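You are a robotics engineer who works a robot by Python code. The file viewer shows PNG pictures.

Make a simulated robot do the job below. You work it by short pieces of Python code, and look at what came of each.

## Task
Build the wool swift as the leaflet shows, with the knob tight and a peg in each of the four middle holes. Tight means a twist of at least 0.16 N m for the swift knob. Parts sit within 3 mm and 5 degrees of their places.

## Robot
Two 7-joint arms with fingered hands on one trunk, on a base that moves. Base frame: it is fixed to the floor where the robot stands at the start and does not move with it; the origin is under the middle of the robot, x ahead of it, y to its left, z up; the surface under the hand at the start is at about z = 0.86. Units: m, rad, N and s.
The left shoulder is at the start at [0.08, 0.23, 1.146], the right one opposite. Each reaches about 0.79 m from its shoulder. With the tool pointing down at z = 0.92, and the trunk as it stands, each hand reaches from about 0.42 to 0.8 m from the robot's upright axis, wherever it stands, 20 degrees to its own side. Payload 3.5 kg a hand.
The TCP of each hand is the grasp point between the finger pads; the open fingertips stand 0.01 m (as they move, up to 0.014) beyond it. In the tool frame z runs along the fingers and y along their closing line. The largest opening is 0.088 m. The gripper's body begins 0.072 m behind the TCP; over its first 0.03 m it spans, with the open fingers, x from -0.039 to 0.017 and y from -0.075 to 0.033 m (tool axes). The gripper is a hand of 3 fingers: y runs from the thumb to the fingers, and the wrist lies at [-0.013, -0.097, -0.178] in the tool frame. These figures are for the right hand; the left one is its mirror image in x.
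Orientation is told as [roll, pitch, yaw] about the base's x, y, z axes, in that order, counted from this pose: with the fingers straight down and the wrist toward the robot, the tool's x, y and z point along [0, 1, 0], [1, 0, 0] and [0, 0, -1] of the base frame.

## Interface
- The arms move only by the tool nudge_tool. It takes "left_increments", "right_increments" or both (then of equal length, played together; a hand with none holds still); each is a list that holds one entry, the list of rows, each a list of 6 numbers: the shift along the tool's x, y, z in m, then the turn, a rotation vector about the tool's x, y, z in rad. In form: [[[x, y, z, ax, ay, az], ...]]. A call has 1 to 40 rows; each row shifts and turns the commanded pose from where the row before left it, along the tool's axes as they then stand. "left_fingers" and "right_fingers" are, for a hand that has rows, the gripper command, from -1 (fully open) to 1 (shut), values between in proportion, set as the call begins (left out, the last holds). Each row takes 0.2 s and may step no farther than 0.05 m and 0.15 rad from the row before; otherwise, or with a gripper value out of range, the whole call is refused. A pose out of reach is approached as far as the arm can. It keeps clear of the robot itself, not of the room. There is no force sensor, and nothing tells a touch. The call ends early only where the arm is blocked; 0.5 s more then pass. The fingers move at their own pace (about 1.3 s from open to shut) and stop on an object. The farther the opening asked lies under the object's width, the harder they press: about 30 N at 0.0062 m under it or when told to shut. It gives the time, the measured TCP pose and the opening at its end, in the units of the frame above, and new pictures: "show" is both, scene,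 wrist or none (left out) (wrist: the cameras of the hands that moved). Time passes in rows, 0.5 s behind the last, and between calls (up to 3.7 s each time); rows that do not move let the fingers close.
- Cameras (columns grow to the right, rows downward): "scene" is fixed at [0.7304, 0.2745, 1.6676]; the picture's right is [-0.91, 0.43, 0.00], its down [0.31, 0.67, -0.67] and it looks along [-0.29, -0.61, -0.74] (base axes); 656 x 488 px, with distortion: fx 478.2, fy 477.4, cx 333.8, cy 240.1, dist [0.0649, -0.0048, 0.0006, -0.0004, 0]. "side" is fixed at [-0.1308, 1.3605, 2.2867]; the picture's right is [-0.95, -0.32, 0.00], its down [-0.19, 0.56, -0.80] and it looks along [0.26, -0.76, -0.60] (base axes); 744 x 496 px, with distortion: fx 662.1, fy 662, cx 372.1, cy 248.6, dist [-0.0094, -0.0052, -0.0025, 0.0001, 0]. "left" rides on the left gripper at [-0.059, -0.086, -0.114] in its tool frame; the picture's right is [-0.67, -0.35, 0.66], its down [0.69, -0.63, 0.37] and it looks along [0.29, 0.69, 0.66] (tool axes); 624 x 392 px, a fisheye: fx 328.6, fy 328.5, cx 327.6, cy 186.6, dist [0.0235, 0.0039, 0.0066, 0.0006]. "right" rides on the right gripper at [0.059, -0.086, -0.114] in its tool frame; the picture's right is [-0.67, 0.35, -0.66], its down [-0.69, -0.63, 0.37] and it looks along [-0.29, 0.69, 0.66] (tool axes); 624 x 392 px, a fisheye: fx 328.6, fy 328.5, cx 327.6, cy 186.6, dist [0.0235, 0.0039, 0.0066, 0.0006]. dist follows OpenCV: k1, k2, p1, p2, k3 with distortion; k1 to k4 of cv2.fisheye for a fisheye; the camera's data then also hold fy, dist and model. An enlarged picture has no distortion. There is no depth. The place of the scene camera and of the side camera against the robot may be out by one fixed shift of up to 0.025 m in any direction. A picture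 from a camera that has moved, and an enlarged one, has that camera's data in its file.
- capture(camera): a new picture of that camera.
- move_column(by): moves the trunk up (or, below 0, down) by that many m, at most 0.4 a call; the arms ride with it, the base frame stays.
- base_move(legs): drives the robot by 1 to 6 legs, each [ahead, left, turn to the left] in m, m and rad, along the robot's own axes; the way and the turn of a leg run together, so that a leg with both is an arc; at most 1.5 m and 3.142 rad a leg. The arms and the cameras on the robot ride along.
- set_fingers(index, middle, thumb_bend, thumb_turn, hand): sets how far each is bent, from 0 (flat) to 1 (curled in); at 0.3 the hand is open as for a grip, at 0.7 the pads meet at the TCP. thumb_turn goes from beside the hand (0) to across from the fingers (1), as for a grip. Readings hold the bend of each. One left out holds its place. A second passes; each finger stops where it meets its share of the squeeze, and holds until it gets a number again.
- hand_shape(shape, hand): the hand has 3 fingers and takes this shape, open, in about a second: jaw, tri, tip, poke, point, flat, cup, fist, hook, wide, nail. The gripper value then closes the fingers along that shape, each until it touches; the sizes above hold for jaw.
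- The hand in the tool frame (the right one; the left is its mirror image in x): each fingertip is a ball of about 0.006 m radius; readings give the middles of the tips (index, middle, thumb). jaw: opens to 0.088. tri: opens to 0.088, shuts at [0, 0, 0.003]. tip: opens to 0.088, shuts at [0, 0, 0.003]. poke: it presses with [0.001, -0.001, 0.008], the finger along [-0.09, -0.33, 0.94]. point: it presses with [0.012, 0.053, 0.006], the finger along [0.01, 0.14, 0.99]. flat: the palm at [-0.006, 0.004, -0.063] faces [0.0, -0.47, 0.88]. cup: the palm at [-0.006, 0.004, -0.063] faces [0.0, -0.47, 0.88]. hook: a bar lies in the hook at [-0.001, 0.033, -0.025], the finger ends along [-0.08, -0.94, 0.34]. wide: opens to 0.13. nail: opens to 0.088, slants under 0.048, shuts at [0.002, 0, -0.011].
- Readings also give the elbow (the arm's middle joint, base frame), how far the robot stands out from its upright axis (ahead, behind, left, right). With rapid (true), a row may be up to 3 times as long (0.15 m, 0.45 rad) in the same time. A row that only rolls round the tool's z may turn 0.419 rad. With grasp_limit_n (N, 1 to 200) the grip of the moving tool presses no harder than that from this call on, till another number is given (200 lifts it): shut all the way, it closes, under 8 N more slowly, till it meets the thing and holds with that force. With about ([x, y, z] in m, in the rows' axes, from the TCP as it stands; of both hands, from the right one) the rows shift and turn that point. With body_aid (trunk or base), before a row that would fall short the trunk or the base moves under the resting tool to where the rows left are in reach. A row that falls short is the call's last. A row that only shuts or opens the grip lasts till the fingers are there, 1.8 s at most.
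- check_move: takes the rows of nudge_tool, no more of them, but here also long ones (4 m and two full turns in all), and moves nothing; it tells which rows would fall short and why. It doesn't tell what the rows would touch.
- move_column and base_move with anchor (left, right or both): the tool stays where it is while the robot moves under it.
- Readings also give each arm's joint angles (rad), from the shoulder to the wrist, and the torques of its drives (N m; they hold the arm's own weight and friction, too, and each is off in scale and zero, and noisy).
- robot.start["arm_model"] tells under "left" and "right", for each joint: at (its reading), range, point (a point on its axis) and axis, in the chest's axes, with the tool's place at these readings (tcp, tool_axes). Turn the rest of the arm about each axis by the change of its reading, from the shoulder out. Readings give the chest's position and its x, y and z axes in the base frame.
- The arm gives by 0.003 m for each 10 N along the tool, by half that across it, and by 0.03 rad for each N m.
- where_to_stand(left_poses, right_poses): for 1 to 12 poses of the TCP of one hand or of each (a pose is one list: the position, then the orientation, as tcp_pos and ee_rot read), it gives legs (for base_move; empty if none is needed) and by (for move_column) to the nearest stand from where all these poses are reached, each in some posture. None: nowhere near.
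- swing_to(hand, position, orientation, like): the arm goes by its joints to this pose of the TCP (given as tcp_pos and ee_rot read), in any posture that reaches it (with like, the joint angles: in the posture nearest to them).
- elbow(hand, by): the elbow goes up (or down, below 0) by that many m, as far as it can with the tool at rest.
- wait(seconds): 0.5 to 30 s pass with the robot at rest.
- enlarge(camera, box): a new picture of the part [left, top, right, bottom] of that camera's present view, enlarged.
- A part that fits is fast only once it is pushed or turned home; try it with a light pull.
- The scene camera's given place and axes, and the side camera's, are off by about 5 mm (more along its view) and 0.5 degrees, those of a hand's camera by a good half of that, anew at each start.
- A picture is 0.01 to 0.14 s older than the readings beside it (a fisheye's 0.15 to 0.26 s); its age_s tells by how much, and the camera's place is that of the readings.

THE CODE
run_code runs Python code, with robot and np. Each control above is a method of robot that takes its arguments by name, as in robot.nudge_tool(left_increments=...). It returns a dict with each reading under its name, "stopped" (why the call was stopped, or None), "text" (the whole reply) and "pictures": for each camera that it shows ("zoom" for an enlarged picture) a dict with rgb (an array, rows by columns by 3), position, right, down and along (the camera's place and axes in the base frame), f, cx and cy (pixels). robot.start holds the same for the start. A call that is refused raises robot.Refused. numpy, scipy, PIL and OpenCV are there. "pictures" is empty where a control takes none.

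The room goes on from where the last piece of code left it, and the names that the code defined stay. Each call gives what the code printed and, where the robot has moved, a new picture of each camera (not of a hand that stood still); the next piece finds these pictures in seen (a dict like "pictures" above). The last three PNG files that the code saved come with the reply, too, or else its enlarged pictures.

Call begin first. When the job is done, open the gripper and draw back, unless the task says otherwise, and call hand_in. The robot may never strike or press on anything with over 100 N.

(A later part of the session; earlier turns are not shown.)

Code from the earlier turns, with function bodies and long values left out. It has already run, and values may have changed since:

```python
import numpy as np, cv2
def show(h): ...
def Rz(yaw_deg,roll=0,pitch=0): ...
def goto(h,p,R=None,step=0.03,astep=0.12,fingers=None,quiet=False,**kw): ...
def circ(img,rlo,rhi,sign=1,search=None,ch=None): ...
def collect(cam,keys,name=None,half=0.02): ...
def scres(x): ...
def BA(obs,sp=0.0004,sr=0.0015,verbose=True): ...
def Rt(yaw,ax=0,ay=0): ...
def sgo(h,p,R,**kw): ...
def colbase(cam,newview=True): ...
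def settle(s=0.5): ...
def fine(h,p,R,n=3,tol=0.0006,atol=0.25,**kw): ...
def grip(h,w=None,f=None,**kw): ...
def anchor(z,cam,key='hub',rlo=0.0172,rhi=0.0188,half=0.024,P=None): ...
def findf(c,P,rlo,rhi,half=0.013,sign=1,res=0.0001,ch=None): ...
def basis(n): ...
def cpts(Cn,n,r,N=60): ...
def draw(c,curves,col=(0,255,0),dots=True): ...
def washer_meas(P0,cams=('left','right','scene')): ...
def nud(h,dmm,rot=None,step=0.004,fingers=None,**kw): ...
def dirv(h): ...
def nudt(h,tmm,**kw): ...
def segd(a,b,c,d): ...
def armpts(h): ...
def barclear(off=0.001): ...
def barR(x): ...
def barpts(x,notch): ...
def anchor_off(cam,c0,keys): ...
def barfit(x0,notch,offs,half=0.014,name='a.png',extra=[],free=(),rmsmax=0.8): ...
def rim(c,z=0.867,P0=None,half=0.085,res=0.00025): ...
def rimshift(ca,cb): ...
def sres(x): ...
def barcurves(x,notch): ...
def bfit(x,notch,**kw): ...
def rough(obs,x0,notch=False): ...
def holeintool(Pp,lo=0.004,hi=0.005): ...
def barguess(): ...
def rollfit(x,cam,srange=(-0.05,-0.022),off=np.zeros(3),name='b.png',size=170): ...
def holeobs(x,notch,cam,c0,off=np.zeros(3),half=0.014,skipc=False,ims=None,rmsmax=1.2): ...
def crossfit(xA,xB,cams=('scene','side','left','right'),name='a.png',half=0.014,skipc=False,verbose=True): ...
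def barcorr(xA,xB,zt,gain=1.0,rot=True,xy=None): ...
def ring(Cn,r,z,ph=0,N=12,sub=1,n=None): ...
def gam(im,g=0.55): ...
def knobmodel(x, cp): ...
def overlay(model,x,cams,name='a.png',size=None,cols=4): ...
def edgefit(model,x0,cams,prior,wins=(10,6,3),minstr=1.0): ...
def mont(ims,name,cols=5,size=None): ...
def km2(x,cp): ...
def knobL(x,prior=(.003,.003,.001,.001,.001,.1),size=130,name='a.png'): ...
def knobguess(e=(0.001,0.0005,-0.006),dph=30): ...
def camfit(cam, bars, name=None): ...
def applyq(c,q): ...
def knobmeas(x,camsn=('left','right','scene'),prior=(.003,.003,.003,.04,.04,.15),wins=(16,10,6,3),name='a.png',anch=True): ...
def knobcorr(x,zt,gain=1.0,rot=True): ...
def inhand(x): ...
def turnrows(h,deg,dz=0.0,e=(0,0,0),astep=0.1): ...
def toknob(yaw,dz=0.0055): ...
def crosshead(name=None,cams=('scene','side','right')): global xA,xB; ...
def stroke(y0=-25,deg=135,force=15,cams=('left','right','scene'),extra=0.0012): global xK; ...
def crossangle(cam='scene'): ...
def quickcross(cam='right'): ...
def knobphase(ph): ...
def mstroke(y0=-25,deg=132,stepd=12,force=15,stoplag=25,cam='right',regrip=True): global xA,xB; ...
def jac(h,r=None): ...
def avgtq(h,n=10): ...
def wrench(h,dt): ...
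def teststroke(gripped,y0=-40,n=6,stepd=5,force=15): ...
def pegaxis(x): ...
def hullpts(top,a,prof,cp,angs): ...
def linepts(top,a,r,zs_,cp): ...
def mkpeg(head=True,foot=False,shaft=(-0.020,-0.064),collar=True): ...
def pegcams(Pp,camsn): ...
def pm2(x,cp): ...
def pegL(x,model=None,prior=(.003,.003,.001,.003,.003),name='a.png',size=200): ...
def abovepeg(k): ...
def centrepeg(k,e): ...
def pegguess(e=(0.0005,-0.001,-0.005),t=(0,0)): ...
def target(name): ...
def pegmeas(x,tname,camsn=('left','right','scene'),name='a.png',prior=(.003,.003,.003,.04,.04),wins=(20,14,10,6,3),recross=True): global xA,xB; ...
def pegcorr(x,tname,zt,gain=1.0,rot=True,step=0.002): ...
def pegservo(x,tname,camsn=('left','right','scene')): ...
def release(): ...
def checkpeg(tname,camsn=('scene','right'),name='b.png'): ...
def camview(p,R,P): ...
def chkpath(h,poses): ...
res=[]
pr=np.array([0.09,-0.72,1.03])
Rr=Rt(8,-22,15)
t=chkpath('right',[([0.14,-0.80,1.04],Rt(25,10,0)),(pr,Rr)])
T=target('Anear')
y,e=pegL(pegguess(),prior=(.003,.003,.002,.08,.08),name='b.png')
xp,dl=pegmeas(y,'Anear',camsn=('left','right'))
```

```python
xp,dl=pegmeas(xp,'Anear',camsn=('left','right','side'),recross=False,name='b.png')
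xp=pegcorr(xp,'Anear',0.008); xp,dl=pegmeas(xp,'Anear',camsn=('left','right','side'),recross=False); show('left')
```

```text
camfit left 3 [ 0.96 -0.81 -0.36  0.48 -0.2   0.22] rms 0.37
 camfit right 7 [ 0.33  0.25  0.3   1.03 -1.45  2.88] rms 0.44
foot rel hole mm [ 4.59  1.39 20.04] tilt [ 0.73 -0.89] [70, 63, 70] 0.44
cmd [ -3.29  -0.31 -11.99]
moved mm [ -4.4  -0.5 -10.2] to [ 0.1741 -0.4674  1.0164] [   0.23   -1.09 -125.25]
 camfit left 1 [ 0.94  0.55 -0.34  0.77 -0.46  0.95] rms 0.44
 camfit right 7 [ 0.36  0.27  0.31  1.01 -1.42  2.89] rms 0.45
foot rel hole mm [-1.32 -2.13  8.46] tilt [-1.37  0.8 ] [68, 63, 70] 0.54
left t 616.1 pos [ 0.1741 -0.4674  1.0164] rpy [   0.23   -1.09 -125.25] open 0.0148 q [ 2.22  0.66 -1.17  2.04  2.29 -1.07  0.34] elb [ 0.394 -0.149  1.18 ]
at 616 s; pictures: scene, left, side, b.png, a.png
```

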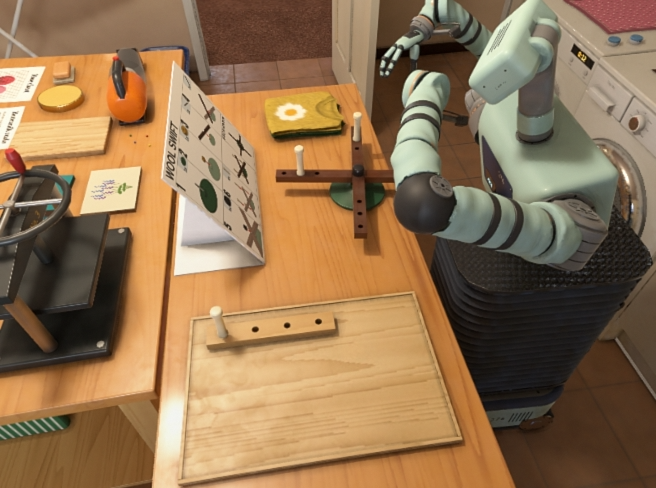

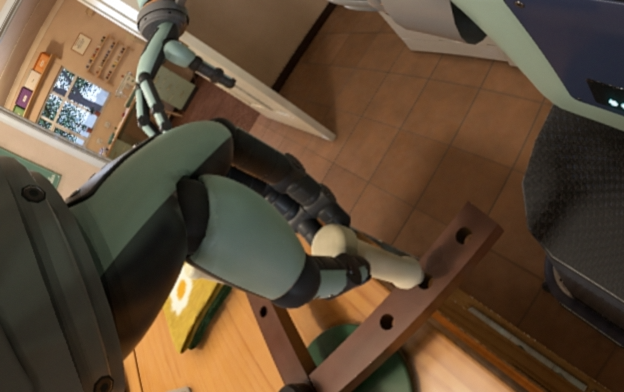

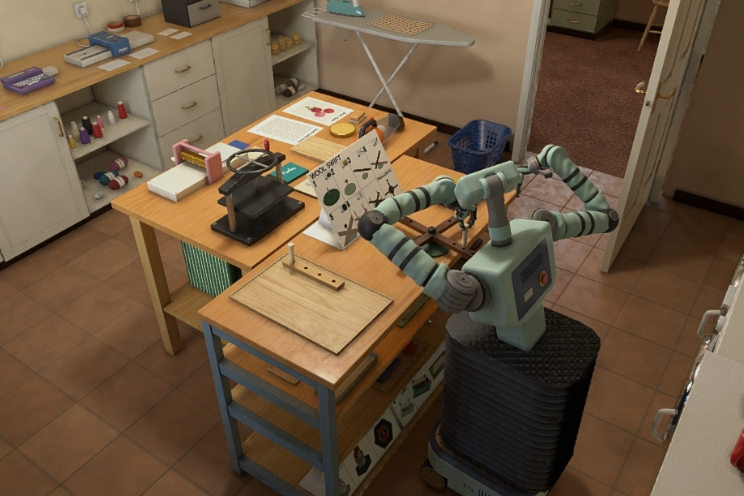

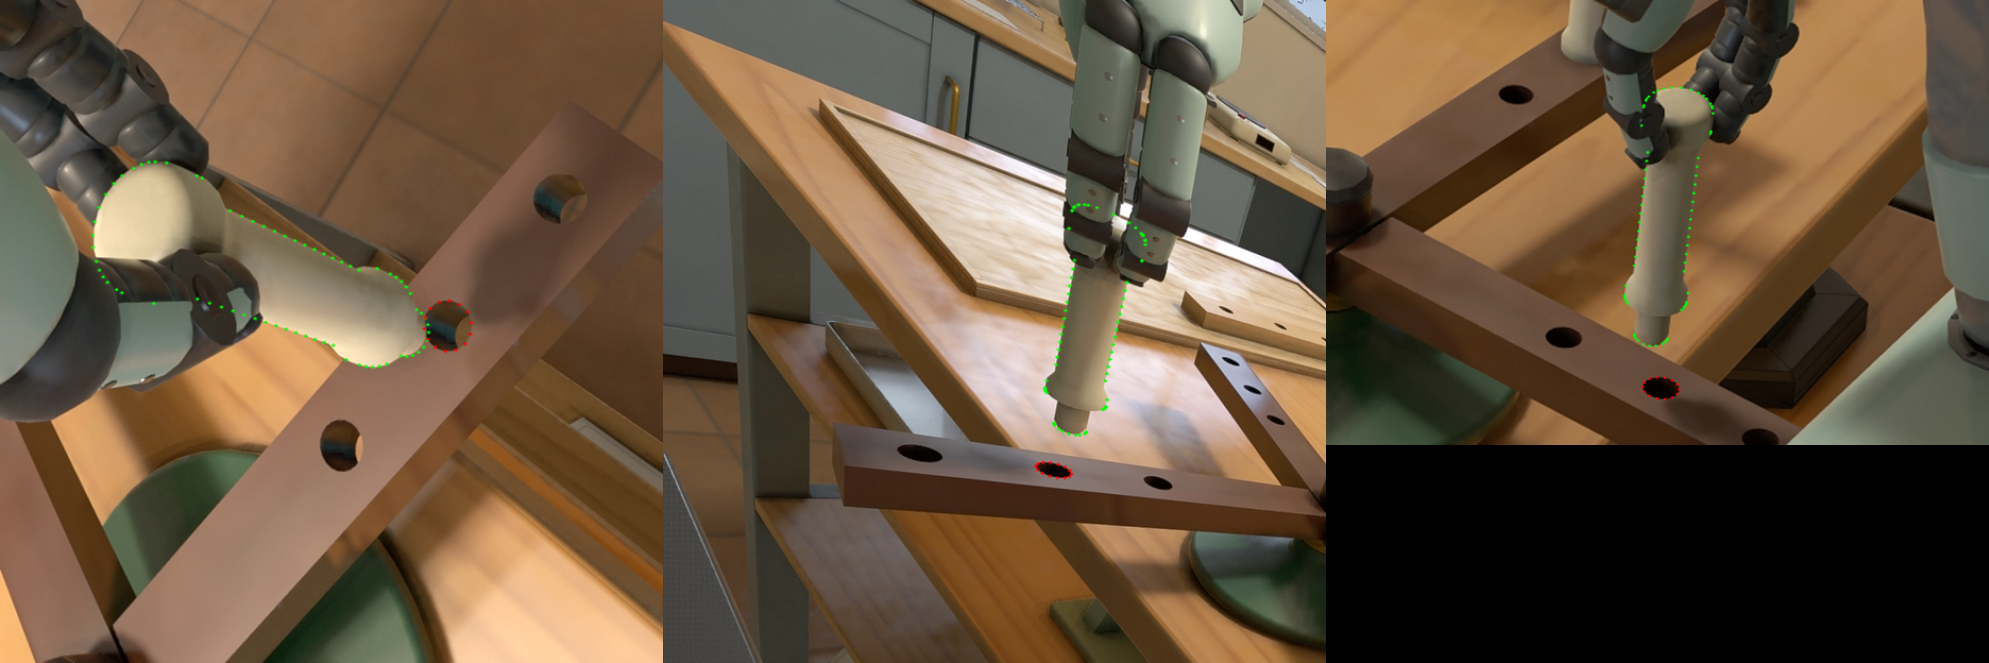

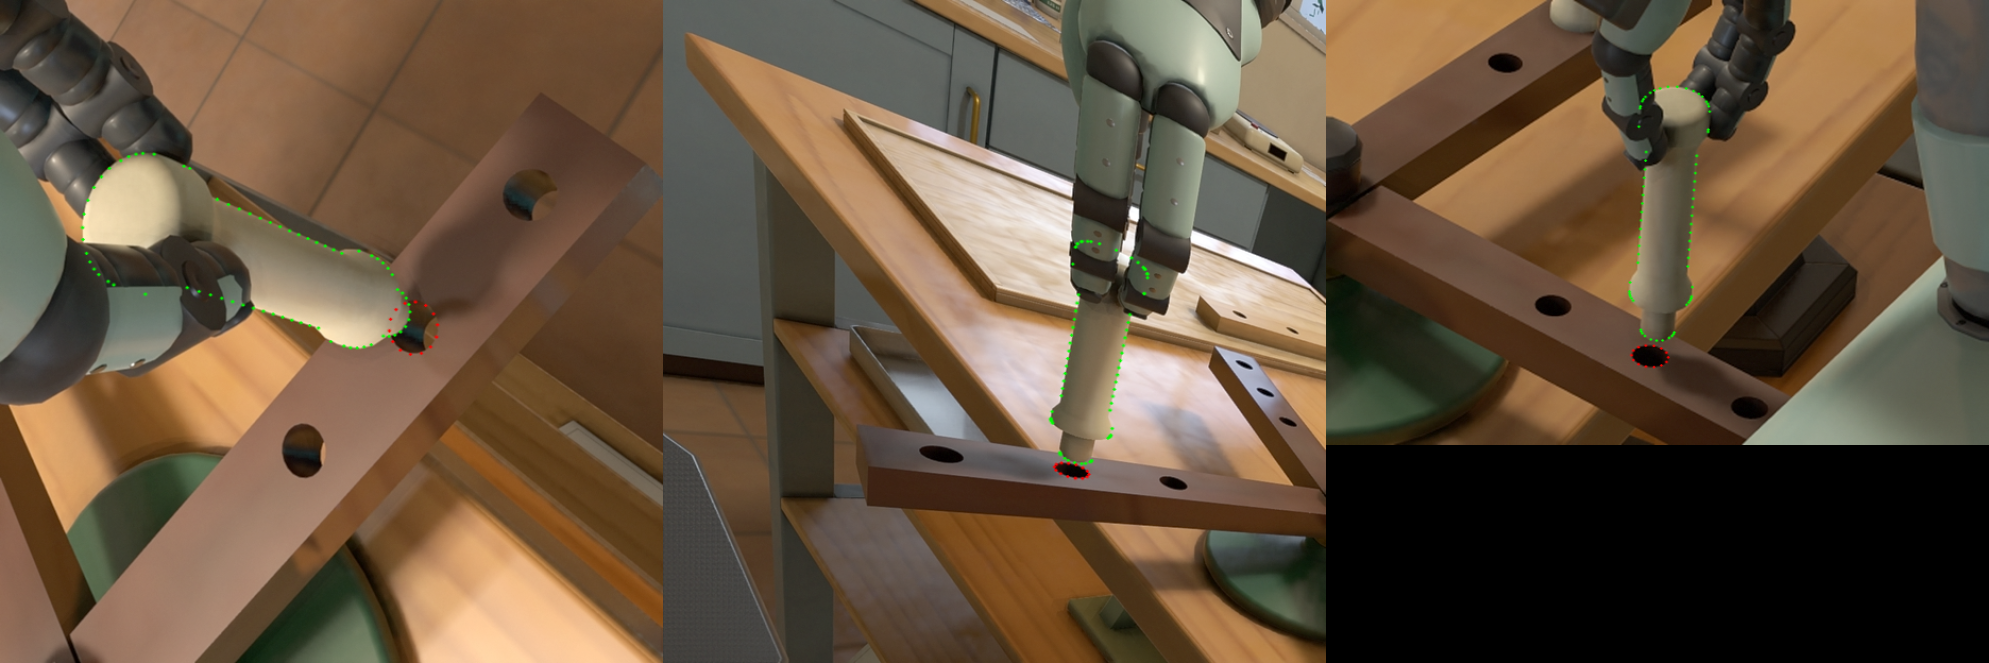

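```python
cn=('left','right','side')
for i in range(4):
    xp=pegcorr(xp,'Anear',0.003,gain=0.75,rot=False,step=0.001); xp,dl=pegmeas(xp,'Anear',cn,recross=False)
    if np.hypot(*dl[:2])<0.0008 and dl[2]<0.0045: break
show('left')
```

```text
cmd [ 0.99  1.6  -5.46]
moved mm [ 2.3  1.2 -6.1] to [ 0.1764 -0.4662  1.0103] [   0.23   -1.09 -125.25]
 camfit left 1 [ 1.56  0.08  0.26 -0.2  -0.81  0.99] rms 0.57
 camfit right 7 [ 0.34  0.23  0.28  1.06 -1.53  2.96] rms 0.48
foot rel hole mm [-1.45 -1.47  3.23] tilt [-2.29  1.75] [66, 63, 71] 0.46
cmd [ 1.08  1.1  -0.23]
moved mm [-0.2  0.9  0.7] to [ 0.1762 -0.4653  1.011 ] [   0.23   -1.09 -125.25]
 camfit left 2 [ 1.63 -0.26 -0.13 -0.28 -0.84 -0.18] rms 0.5
 camfit right 6 [ 0.33  0.62  0.5   0.12 -1.1   2.31] rms 0.35
foot rel hole mm [-0.29 -1.02  2.83] tilt [-2.35  1.6 ] [68, 65, 72] 0.44
cmd [0.22 0.76 0.17]
moved mm [2.  1.8 0.1] to [ 0.1782 -0.4635  1.0111] [   0.23   -1.09 -125.25]
 camfit left 3 [ 0.96 -0.8   0.44 -0.38 -0.64 -0.82] rms 0.4
 camfit right 7 [ 0.3   0.4   0.18  0.73 -1.56  2.53] rms 0.4
foot rel hole mm [-0.54  0.39  2.85] tilt [-2.49  1.58] [67, 65, 72] 0.46
left t 620.4 pos [ 0.1782 -0.4635  1.0111] rpy [   0.23   -1.09 -125.25] open 0.0133 q [ 2.2   0.67 -1.18  2.06  2.28 -1.06  0.34] elb [ 0.399 -0.147  1.175]
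at 620 s; pictures: scene, left, side, a.png
```

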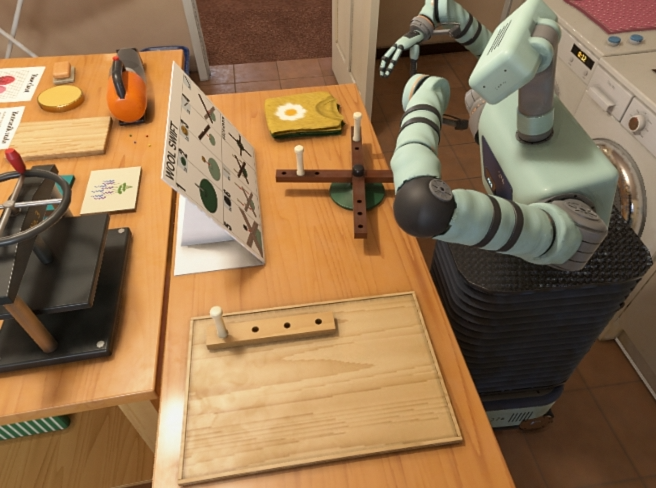

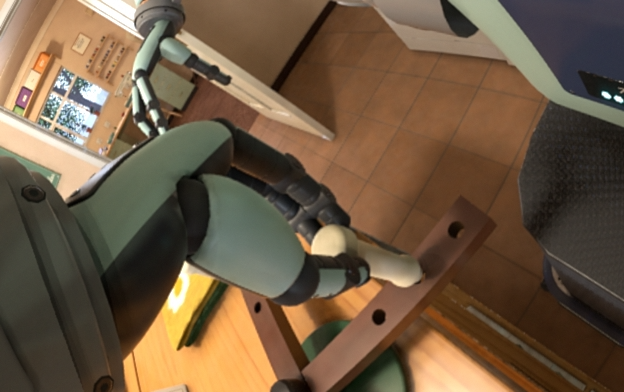

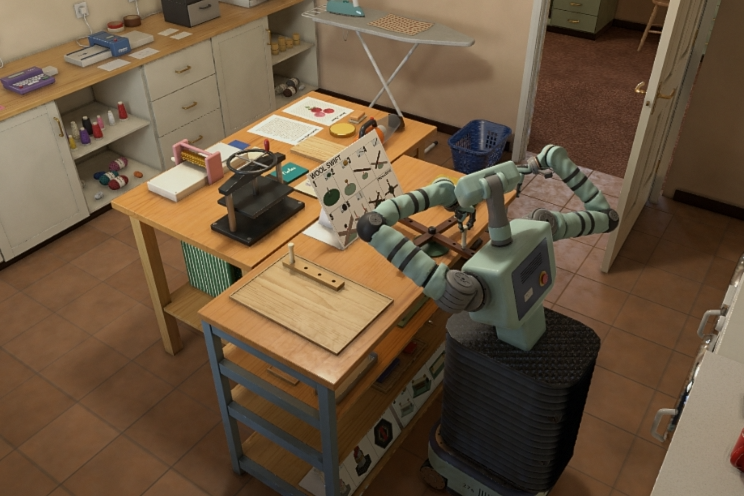

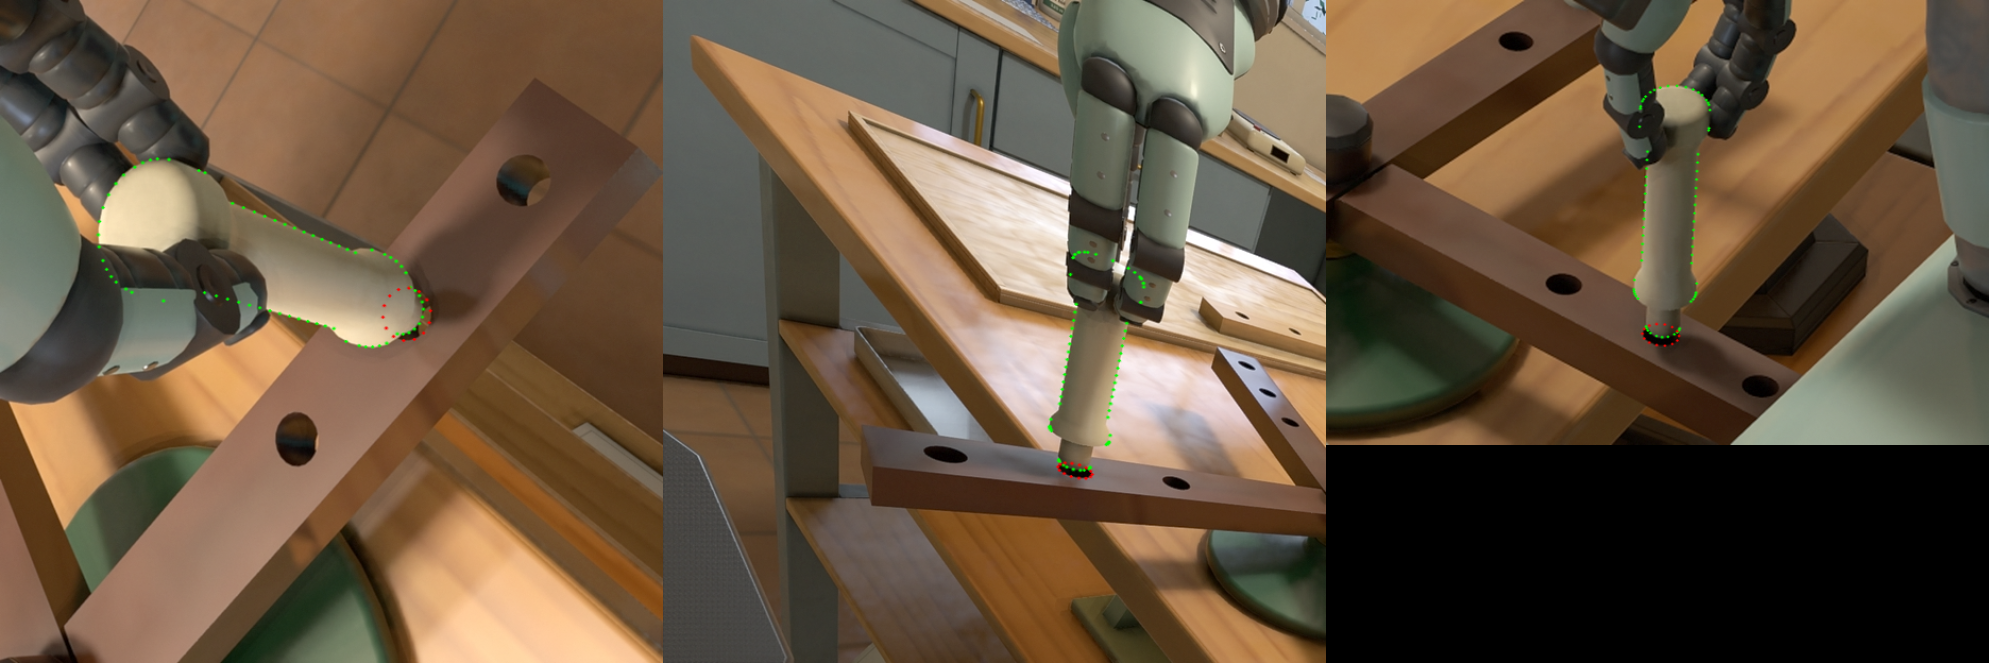

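```python
xp=pegcorr(xp,'Anear',0.004,step=0.0015); xp,dl=pegmeas(xp,'Anear',cn,recross=False)
for i in range(3):
    if np.hypot(*dl[:2])<0.0008 and dl[2]<0.0045: break
    xp=pegcorr(xp,'Anear',0.003,gain=0.7,rot=False,step=0.001); xp,dl=pegmeas(xp,'Anear',cn,recross=False)
show('left')
```

```text
cmd [-1.84 -4.13  1.25]
moved mm [-4.2 -4.4  1. ] to [ 0.174  -0.4679  1.0121] [  -0.06    1.43 -125.08]
 camfit left 2 [ 1.28  0.09  0.7  -0.73 -1.01 -0.67] rms 0.49
 camfit right 6 [ 0.32  0.61  0.52  0.15 -1.01  2.2 ] rms 0.33
foot rel hole mm [0.97 1.8  5.17] tilt [ 1.85 -1.28] [71, 61, 70] 0.44
cmd [-0.68 -1.26 -2.17]
moved mm [ 1.3 -0.2 -3.5] to [ 0.1753 -0.4681  1.0086] [   0.      1.38 -125.08]
 camfit left 2 [ 1.03  0.28  0.63 -0.62 -0.95 -0.5 ] rms 0.43
 camfit right 6 [ 0.2   0.59  0.56  0.06 -1.22  2.43] rms 0.35
foot rel hole mm [1.26 1.77 1.76] tilt [ 2.49 -1.43] [69, 65, 71] 0.46
cmd [-0.88 -1.24  1.24]
moved mm [-1.2 -2.   3.4] to [ 0.1741 -0.4701  1.012 ] [   0.      1.38 -125.08]
 camfit left 2 [ 1.48  0.24  0.11  0.07 -0.77  0.97] rms 0.47
 camfit right 6 [ 0.32  0.62  0.51  0.1  -1.05  2.18] rms 0.33
foot rel hole mm [ 0.88 -0.3   3.54] tilt [ 2.43 -1.39] [70, 65, 71] 0.45
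cmd [-0.62  0.21 -0.54]
moved mm [ 0.  -1.1 -2.3] to [ 0.1741 -0.4712  1.0097] [   0.      1.38 -125.08]
 camfit left 2 [ 0.51 -0.55  0.4  -0.6  -0.44 -0.22] rms 0.28
 camfit right 7 [ 0.31  0.26  0.28  0.97 -1.5   2.83] rms 0.45
foot rel hole mm [0.25 0.12 2.67] tilt [ 2.15 -1.34] [70, 61, 70] 0.45
left t 626.0 pos [ 0.1741 -0.4712  1.0097] rpy [   0.      1.38 -125.08] open 0.0157 q [ 2.24  0.64 -1.21  2.02  2.3  -1.08  0.34] elb [ 0.389 -0.159  1.184]
at 626 s; pictures: scene, left, side, a.png
```

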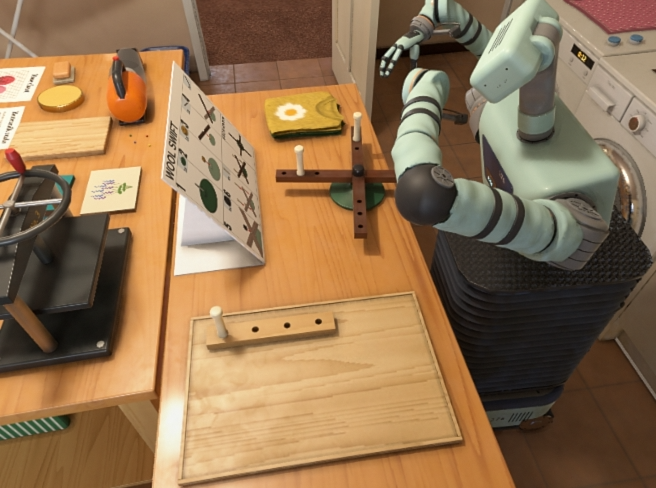

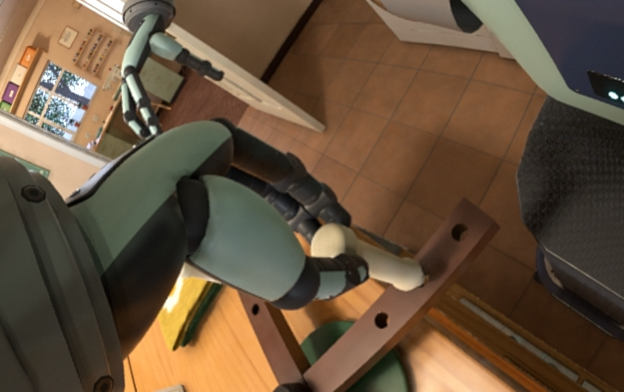

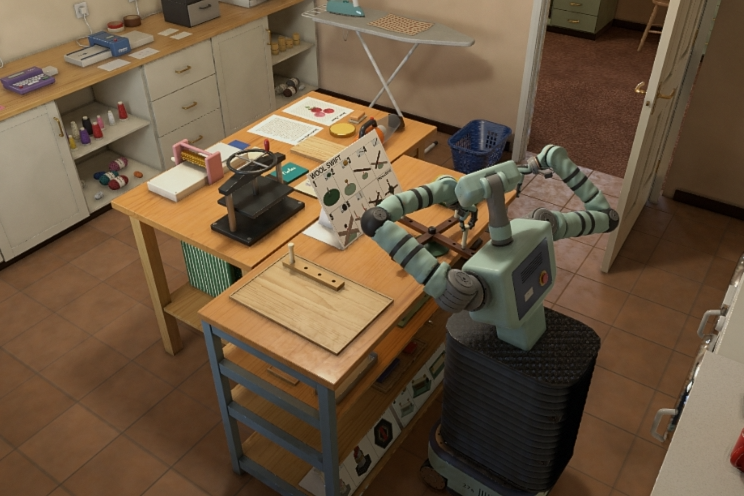

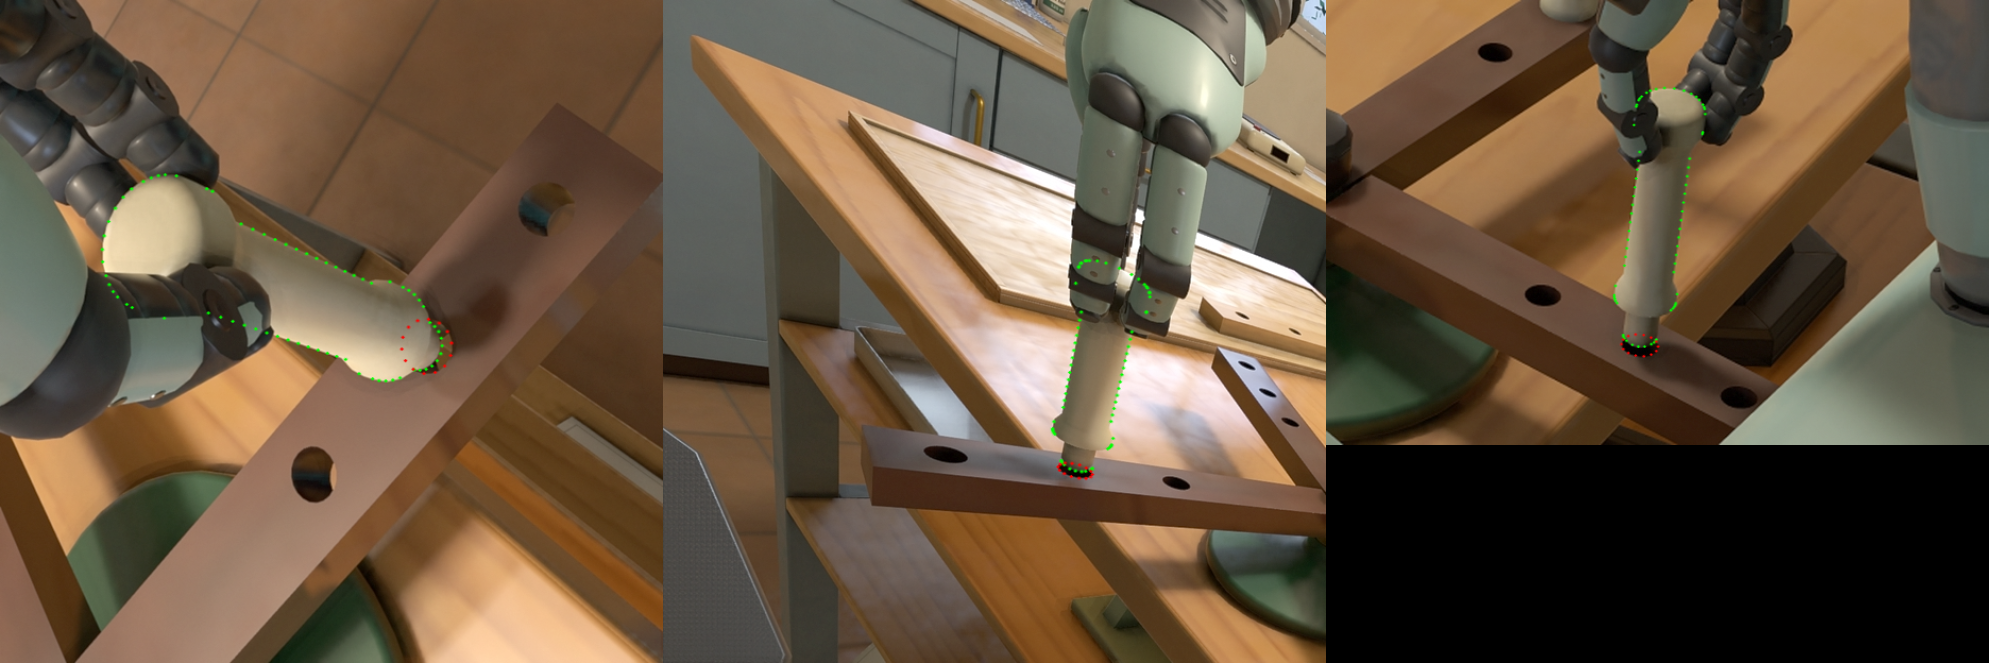

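```python
nud('left',[0.2,0.3,-6],step=0.001); xp[2]-=0.006
xp,dl=pegmeas(xp,'Anear',cn,recross=False); show('left')
```

```text
moved mm [-0.9  1.3 -5.9] to [ 0.1732 -0.4699  1.0038] [   0.      1.38 -125.08]
 camfit left 1 [ 1.15 -0.18  0.7  -0.76 -0.86  0.72] rms 0.51
 camfit right 6 [ 0.05  1.11  0.49 -0.09 -1.16  0.93] rms 0.33
foot rel hole mm [-1.13 -0.93 -3.58] tilt [ 1.54 -1.04] [70, 60, 70] 0.74
left t 628.4 pos [ 0.1732 -0.4699  1.0038] rpy [   0.      1.38 -125.08] open 0.0148 q [ 2.23  0.63 -1.22  2.03  2.28 -1.07  0.35] elb [ 0.389 -0.161  1.182]
at 629 s; pictures: scene, left, side, a.png
```

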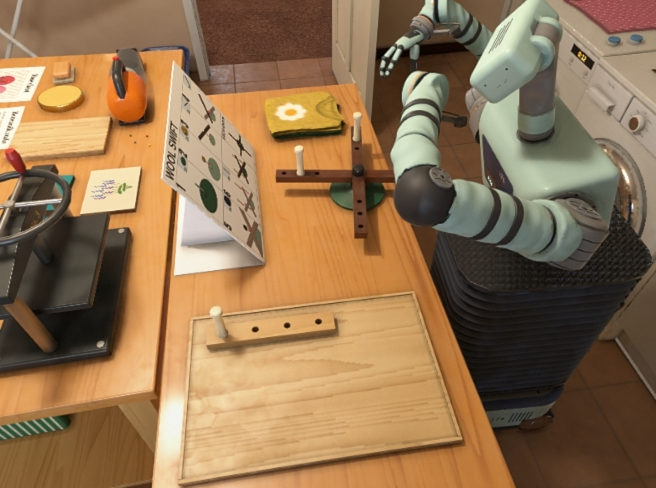

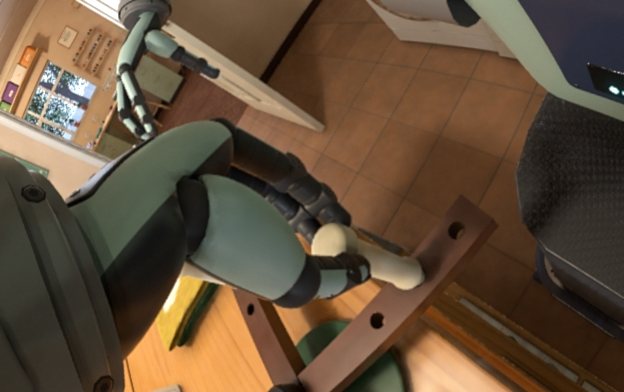

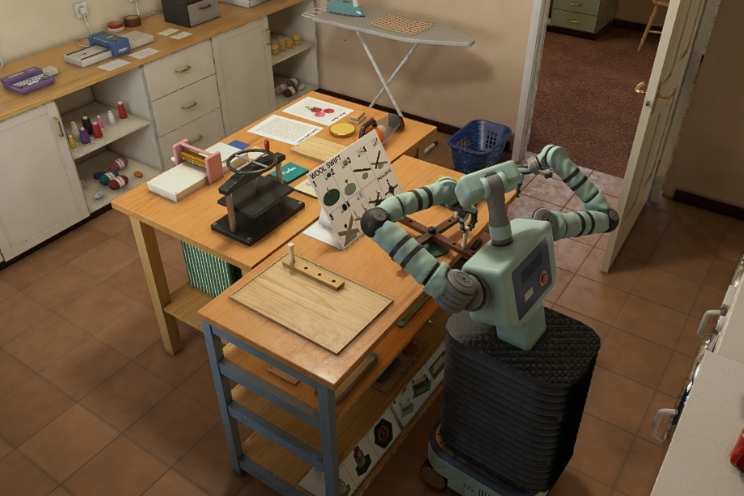

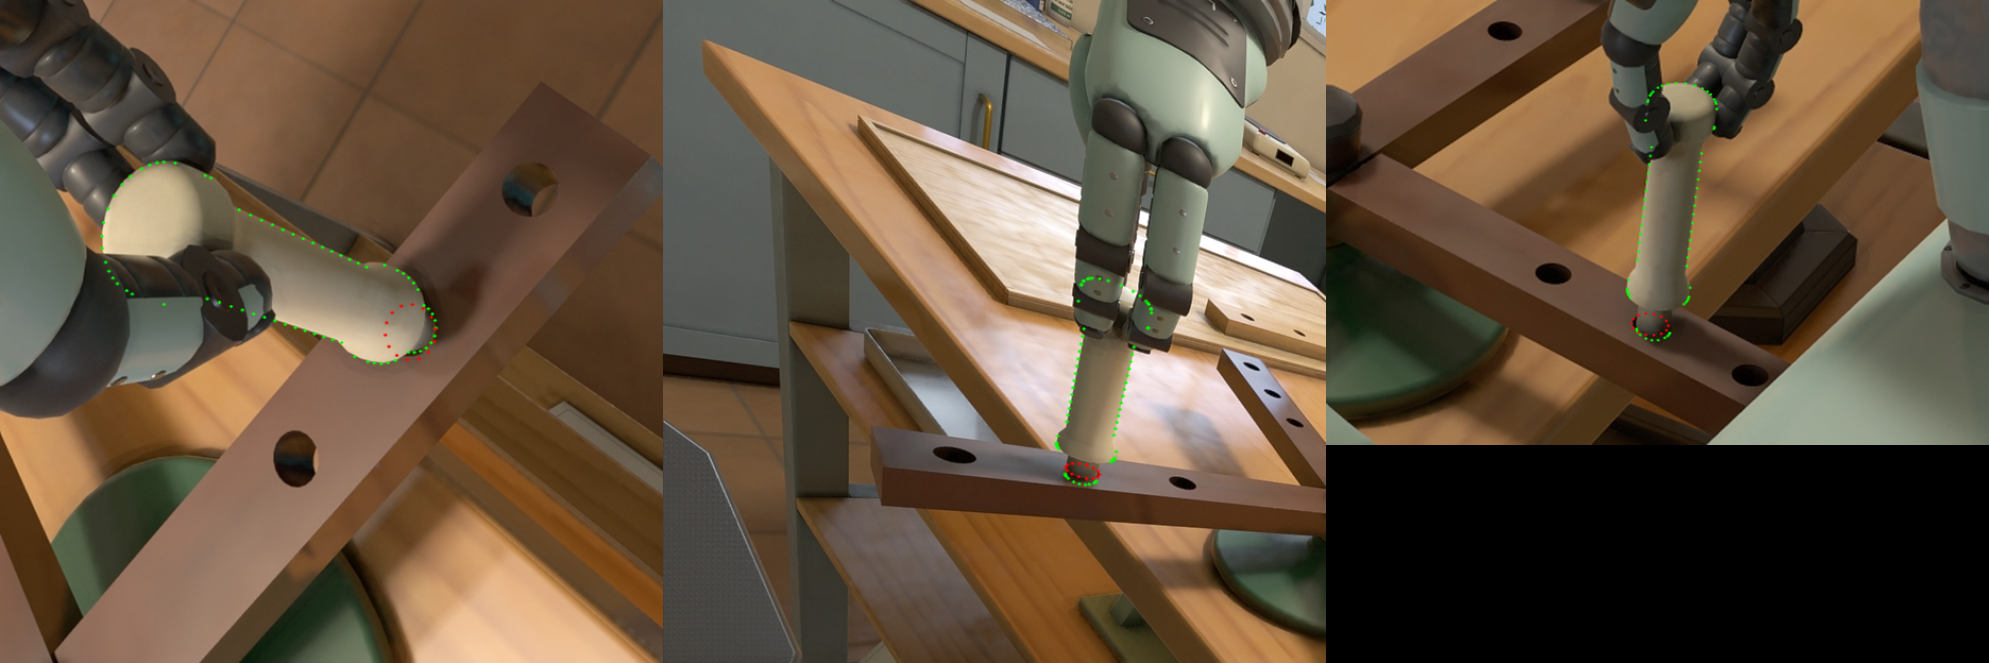

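```python
nud('left',[1.5,1.8,-6],step=0.001); xp[:3]+=[0.0015,0.0018,-0.006]
xp,dl=pegmeas(xp,'Anear',cn,recross=True); show('left')
```

```text
moved mm [ 1.7  2.  -5.9] to [ 0.1749 -0.4679  0.9979] [  -0.17    1.89 -125.19]
A [  2.81   1.57 -12.69] [-26.01   0.22  -0.  ]  B top [  2.9    1.34 -12.87] [63.98 -0.2  -0.  ] mouth [  2.91   1.37 -21.87] angle 89.99
 camfit left 1 [ 1.8  -0.15  0.72 -0.74 -0.96  0.9 ] rms 0.7
 camfit right 5 [0.19 0.66 0.69 0.75 0.44 0.71] rms 0.27
foot rel hole mm [-0.42  0.8  -9.23] tilt [ 2.27 -0.91] [69, 63, 69] 0.53
left t 630.7 pos [ 0.1749 -0.4679  0.9979] rpy [  -0.17    1.89 -125.19] open 0.0158 q [ 2.23  0.63 -1.23  2.04  2.27 -1.07  0.35] elb [ 0.394 -0.157  1.18 ]
at 631 s; pictures: scene, left, side, c.png, a.png
```

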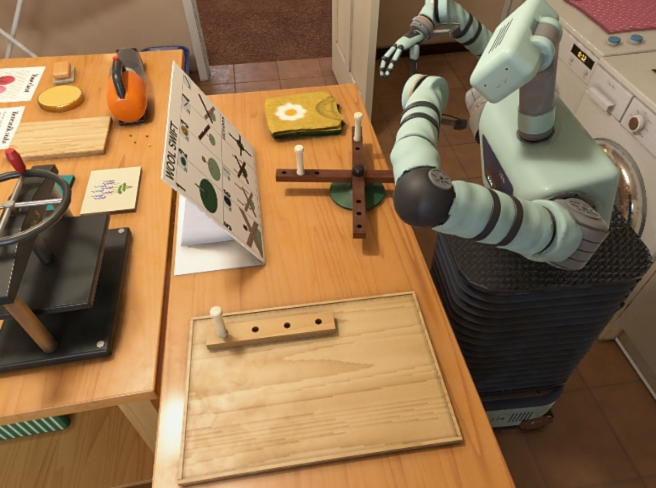

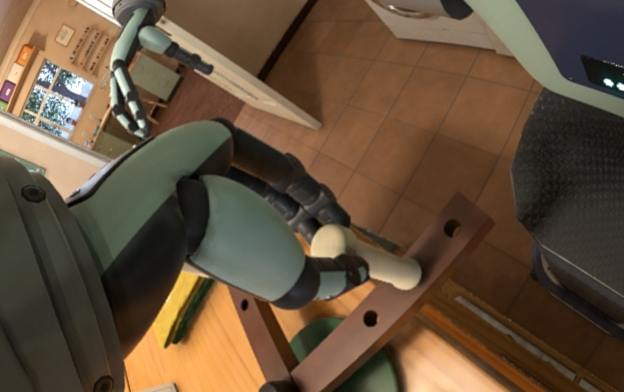

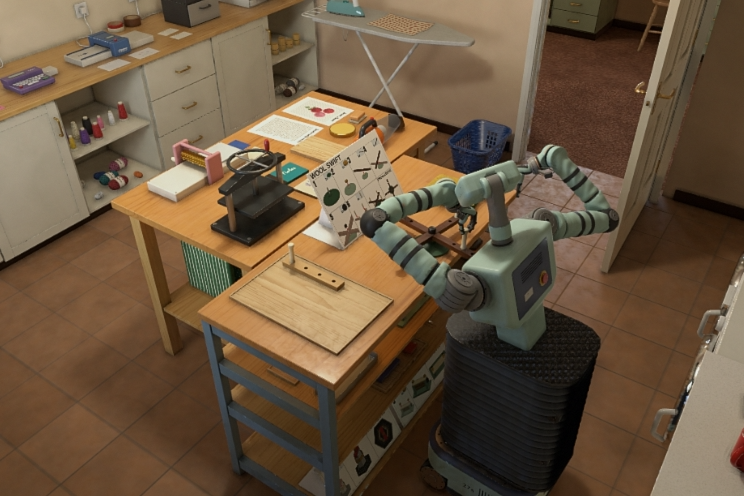

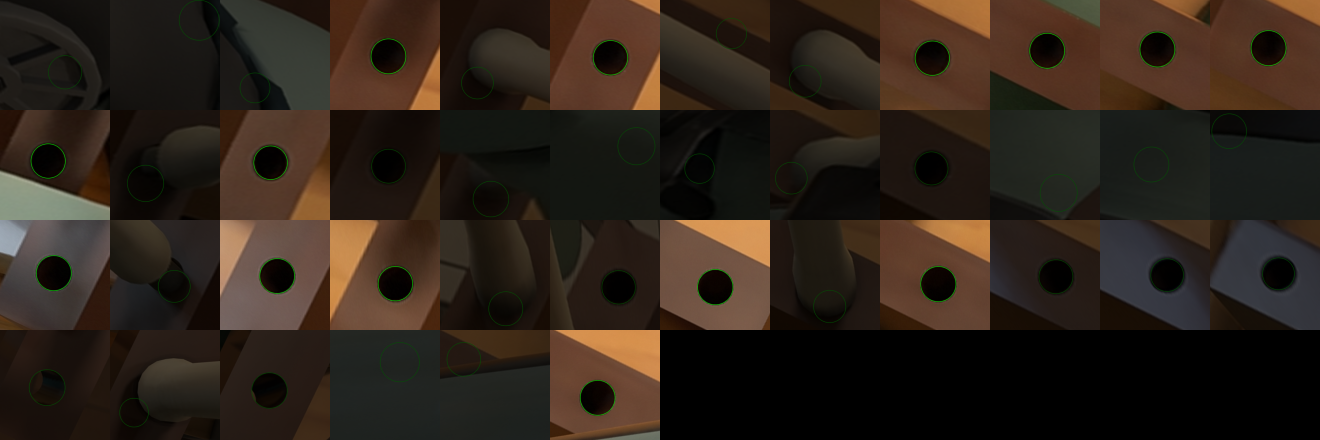

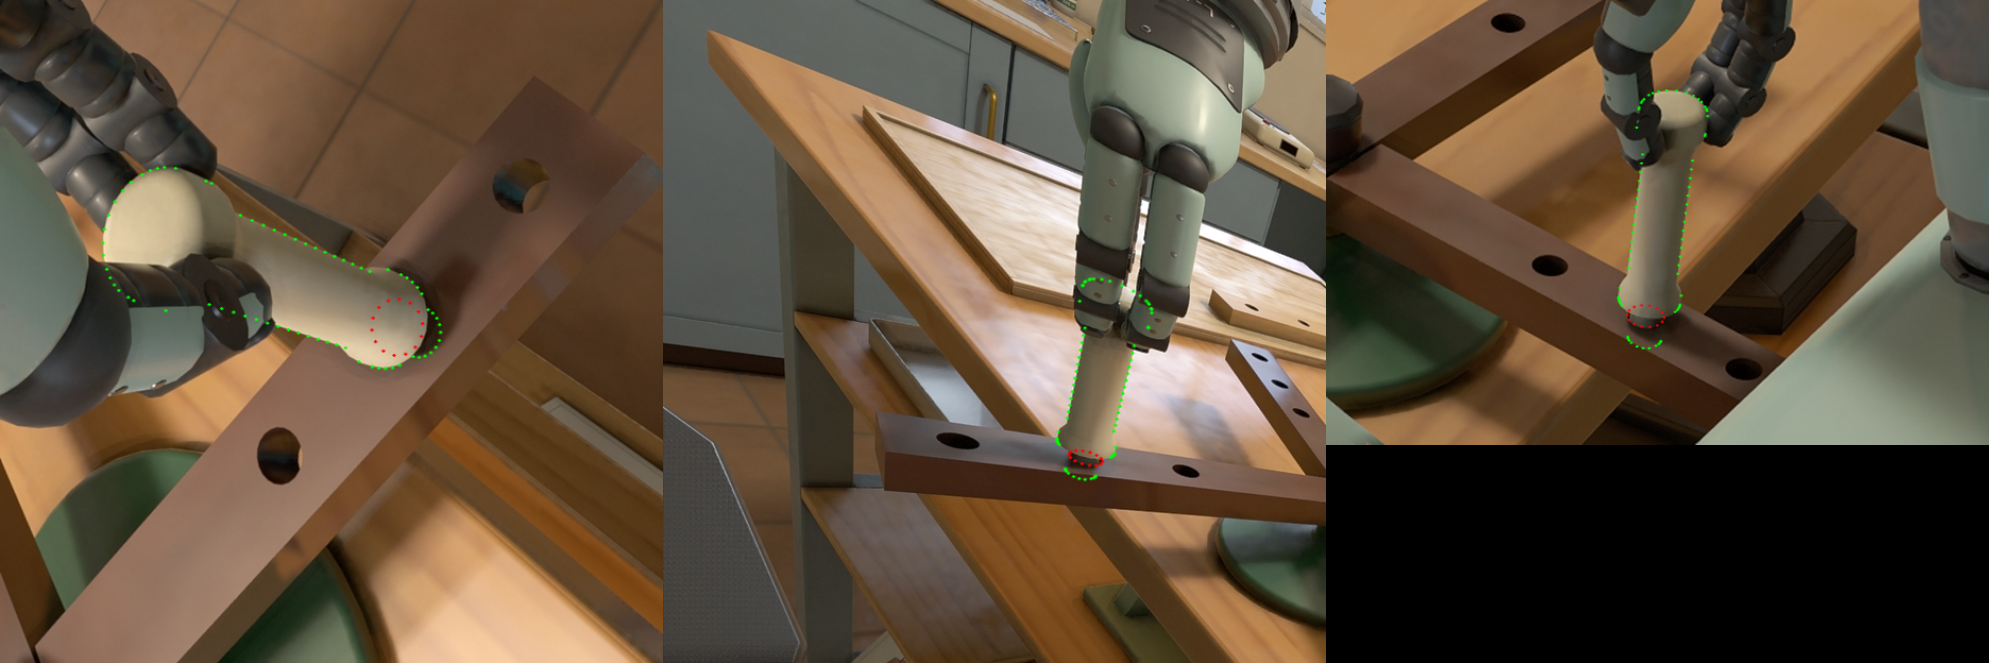

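```python
nud('left',[0.7,1.6,-3],rot=[-1.2,0.5,0],step=0.001); xp[:3]+=[0.0007,0.0016,-0.003]; xp[3:5]*=0.4
xp,dl=pegmeas(xp,'Anear',cn,recross=True); 
d=-(0.0157+dl[2])*1000; print(d)
nud('left',[0,0,max(d,-5)],step=0.001); xp[2]+=max(d,-5)/1000
xp,dl=pegmeas(xp,'Anear',cn,recross=True); show('left')
```

```text
moved mm [ 0.8  2.7 -3.9] to [ 0.1757 -0.4652  0.994 ] [  -0.06    0.52 -125.13]
A [  2.88   1.96 -12.46] [-26.35   0.15  -0.  ]  B top [  3.01   1.63 -12.71] [63.55 -0.16 -0.  ] mouth [  3.03   1.65 -21.71] angle 89.9
 camfit left 2 [ 0.7   0.11  0.71 -0.78 -0.74  0.58] rms 0.34
 camfit right 5 [ 0.47  0.08  0.51  1.03 -0.71  3.26] rms 0.45
foot rel hole mm [ -0.55   0.37 -12.42] tilt [ 1.08 -0.28] [68, 63, 65] 0.35
-3.2809197475500222
moved mm [ 0.2 -2.  -3.1] to [ 0.1759 -0.4672  0.9909] [  -0.06    0.4  -125.13]
A [  2.7    2.   -12.35] [-26.21  -0.19  -0.  ]  B top [  2.87   1.75 -12.57] [63.71 -0.24 -0.  ] mouth [  2.89   1.78 -21.57] angle 89.92
 camfit left 2 [ 0.92  0.44  0.45 -0.45 -0.79  0.08] rms 0.36
 camfit right 7 [ 0.31  0.15  0.4   1.55 -0.92  2.9 ] rms 0.38
foot rel hole mm [ -0.22  -0.52 -15.61] tilt [0.84 0.14] [69, 57, 65] 0.35
left t 634.0 pos [ 0.1759 -0.4672  0.9909] rpy [  -0.06    0.4  -125.13] open 0.0158 q [ 2.19  0.65 -1.23  2.07  2.23 -1.03  0.35] elb [ 0.397 -0.151  1.171]
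at 634 s; pictures: scene, left, side, c.png, a.png
```

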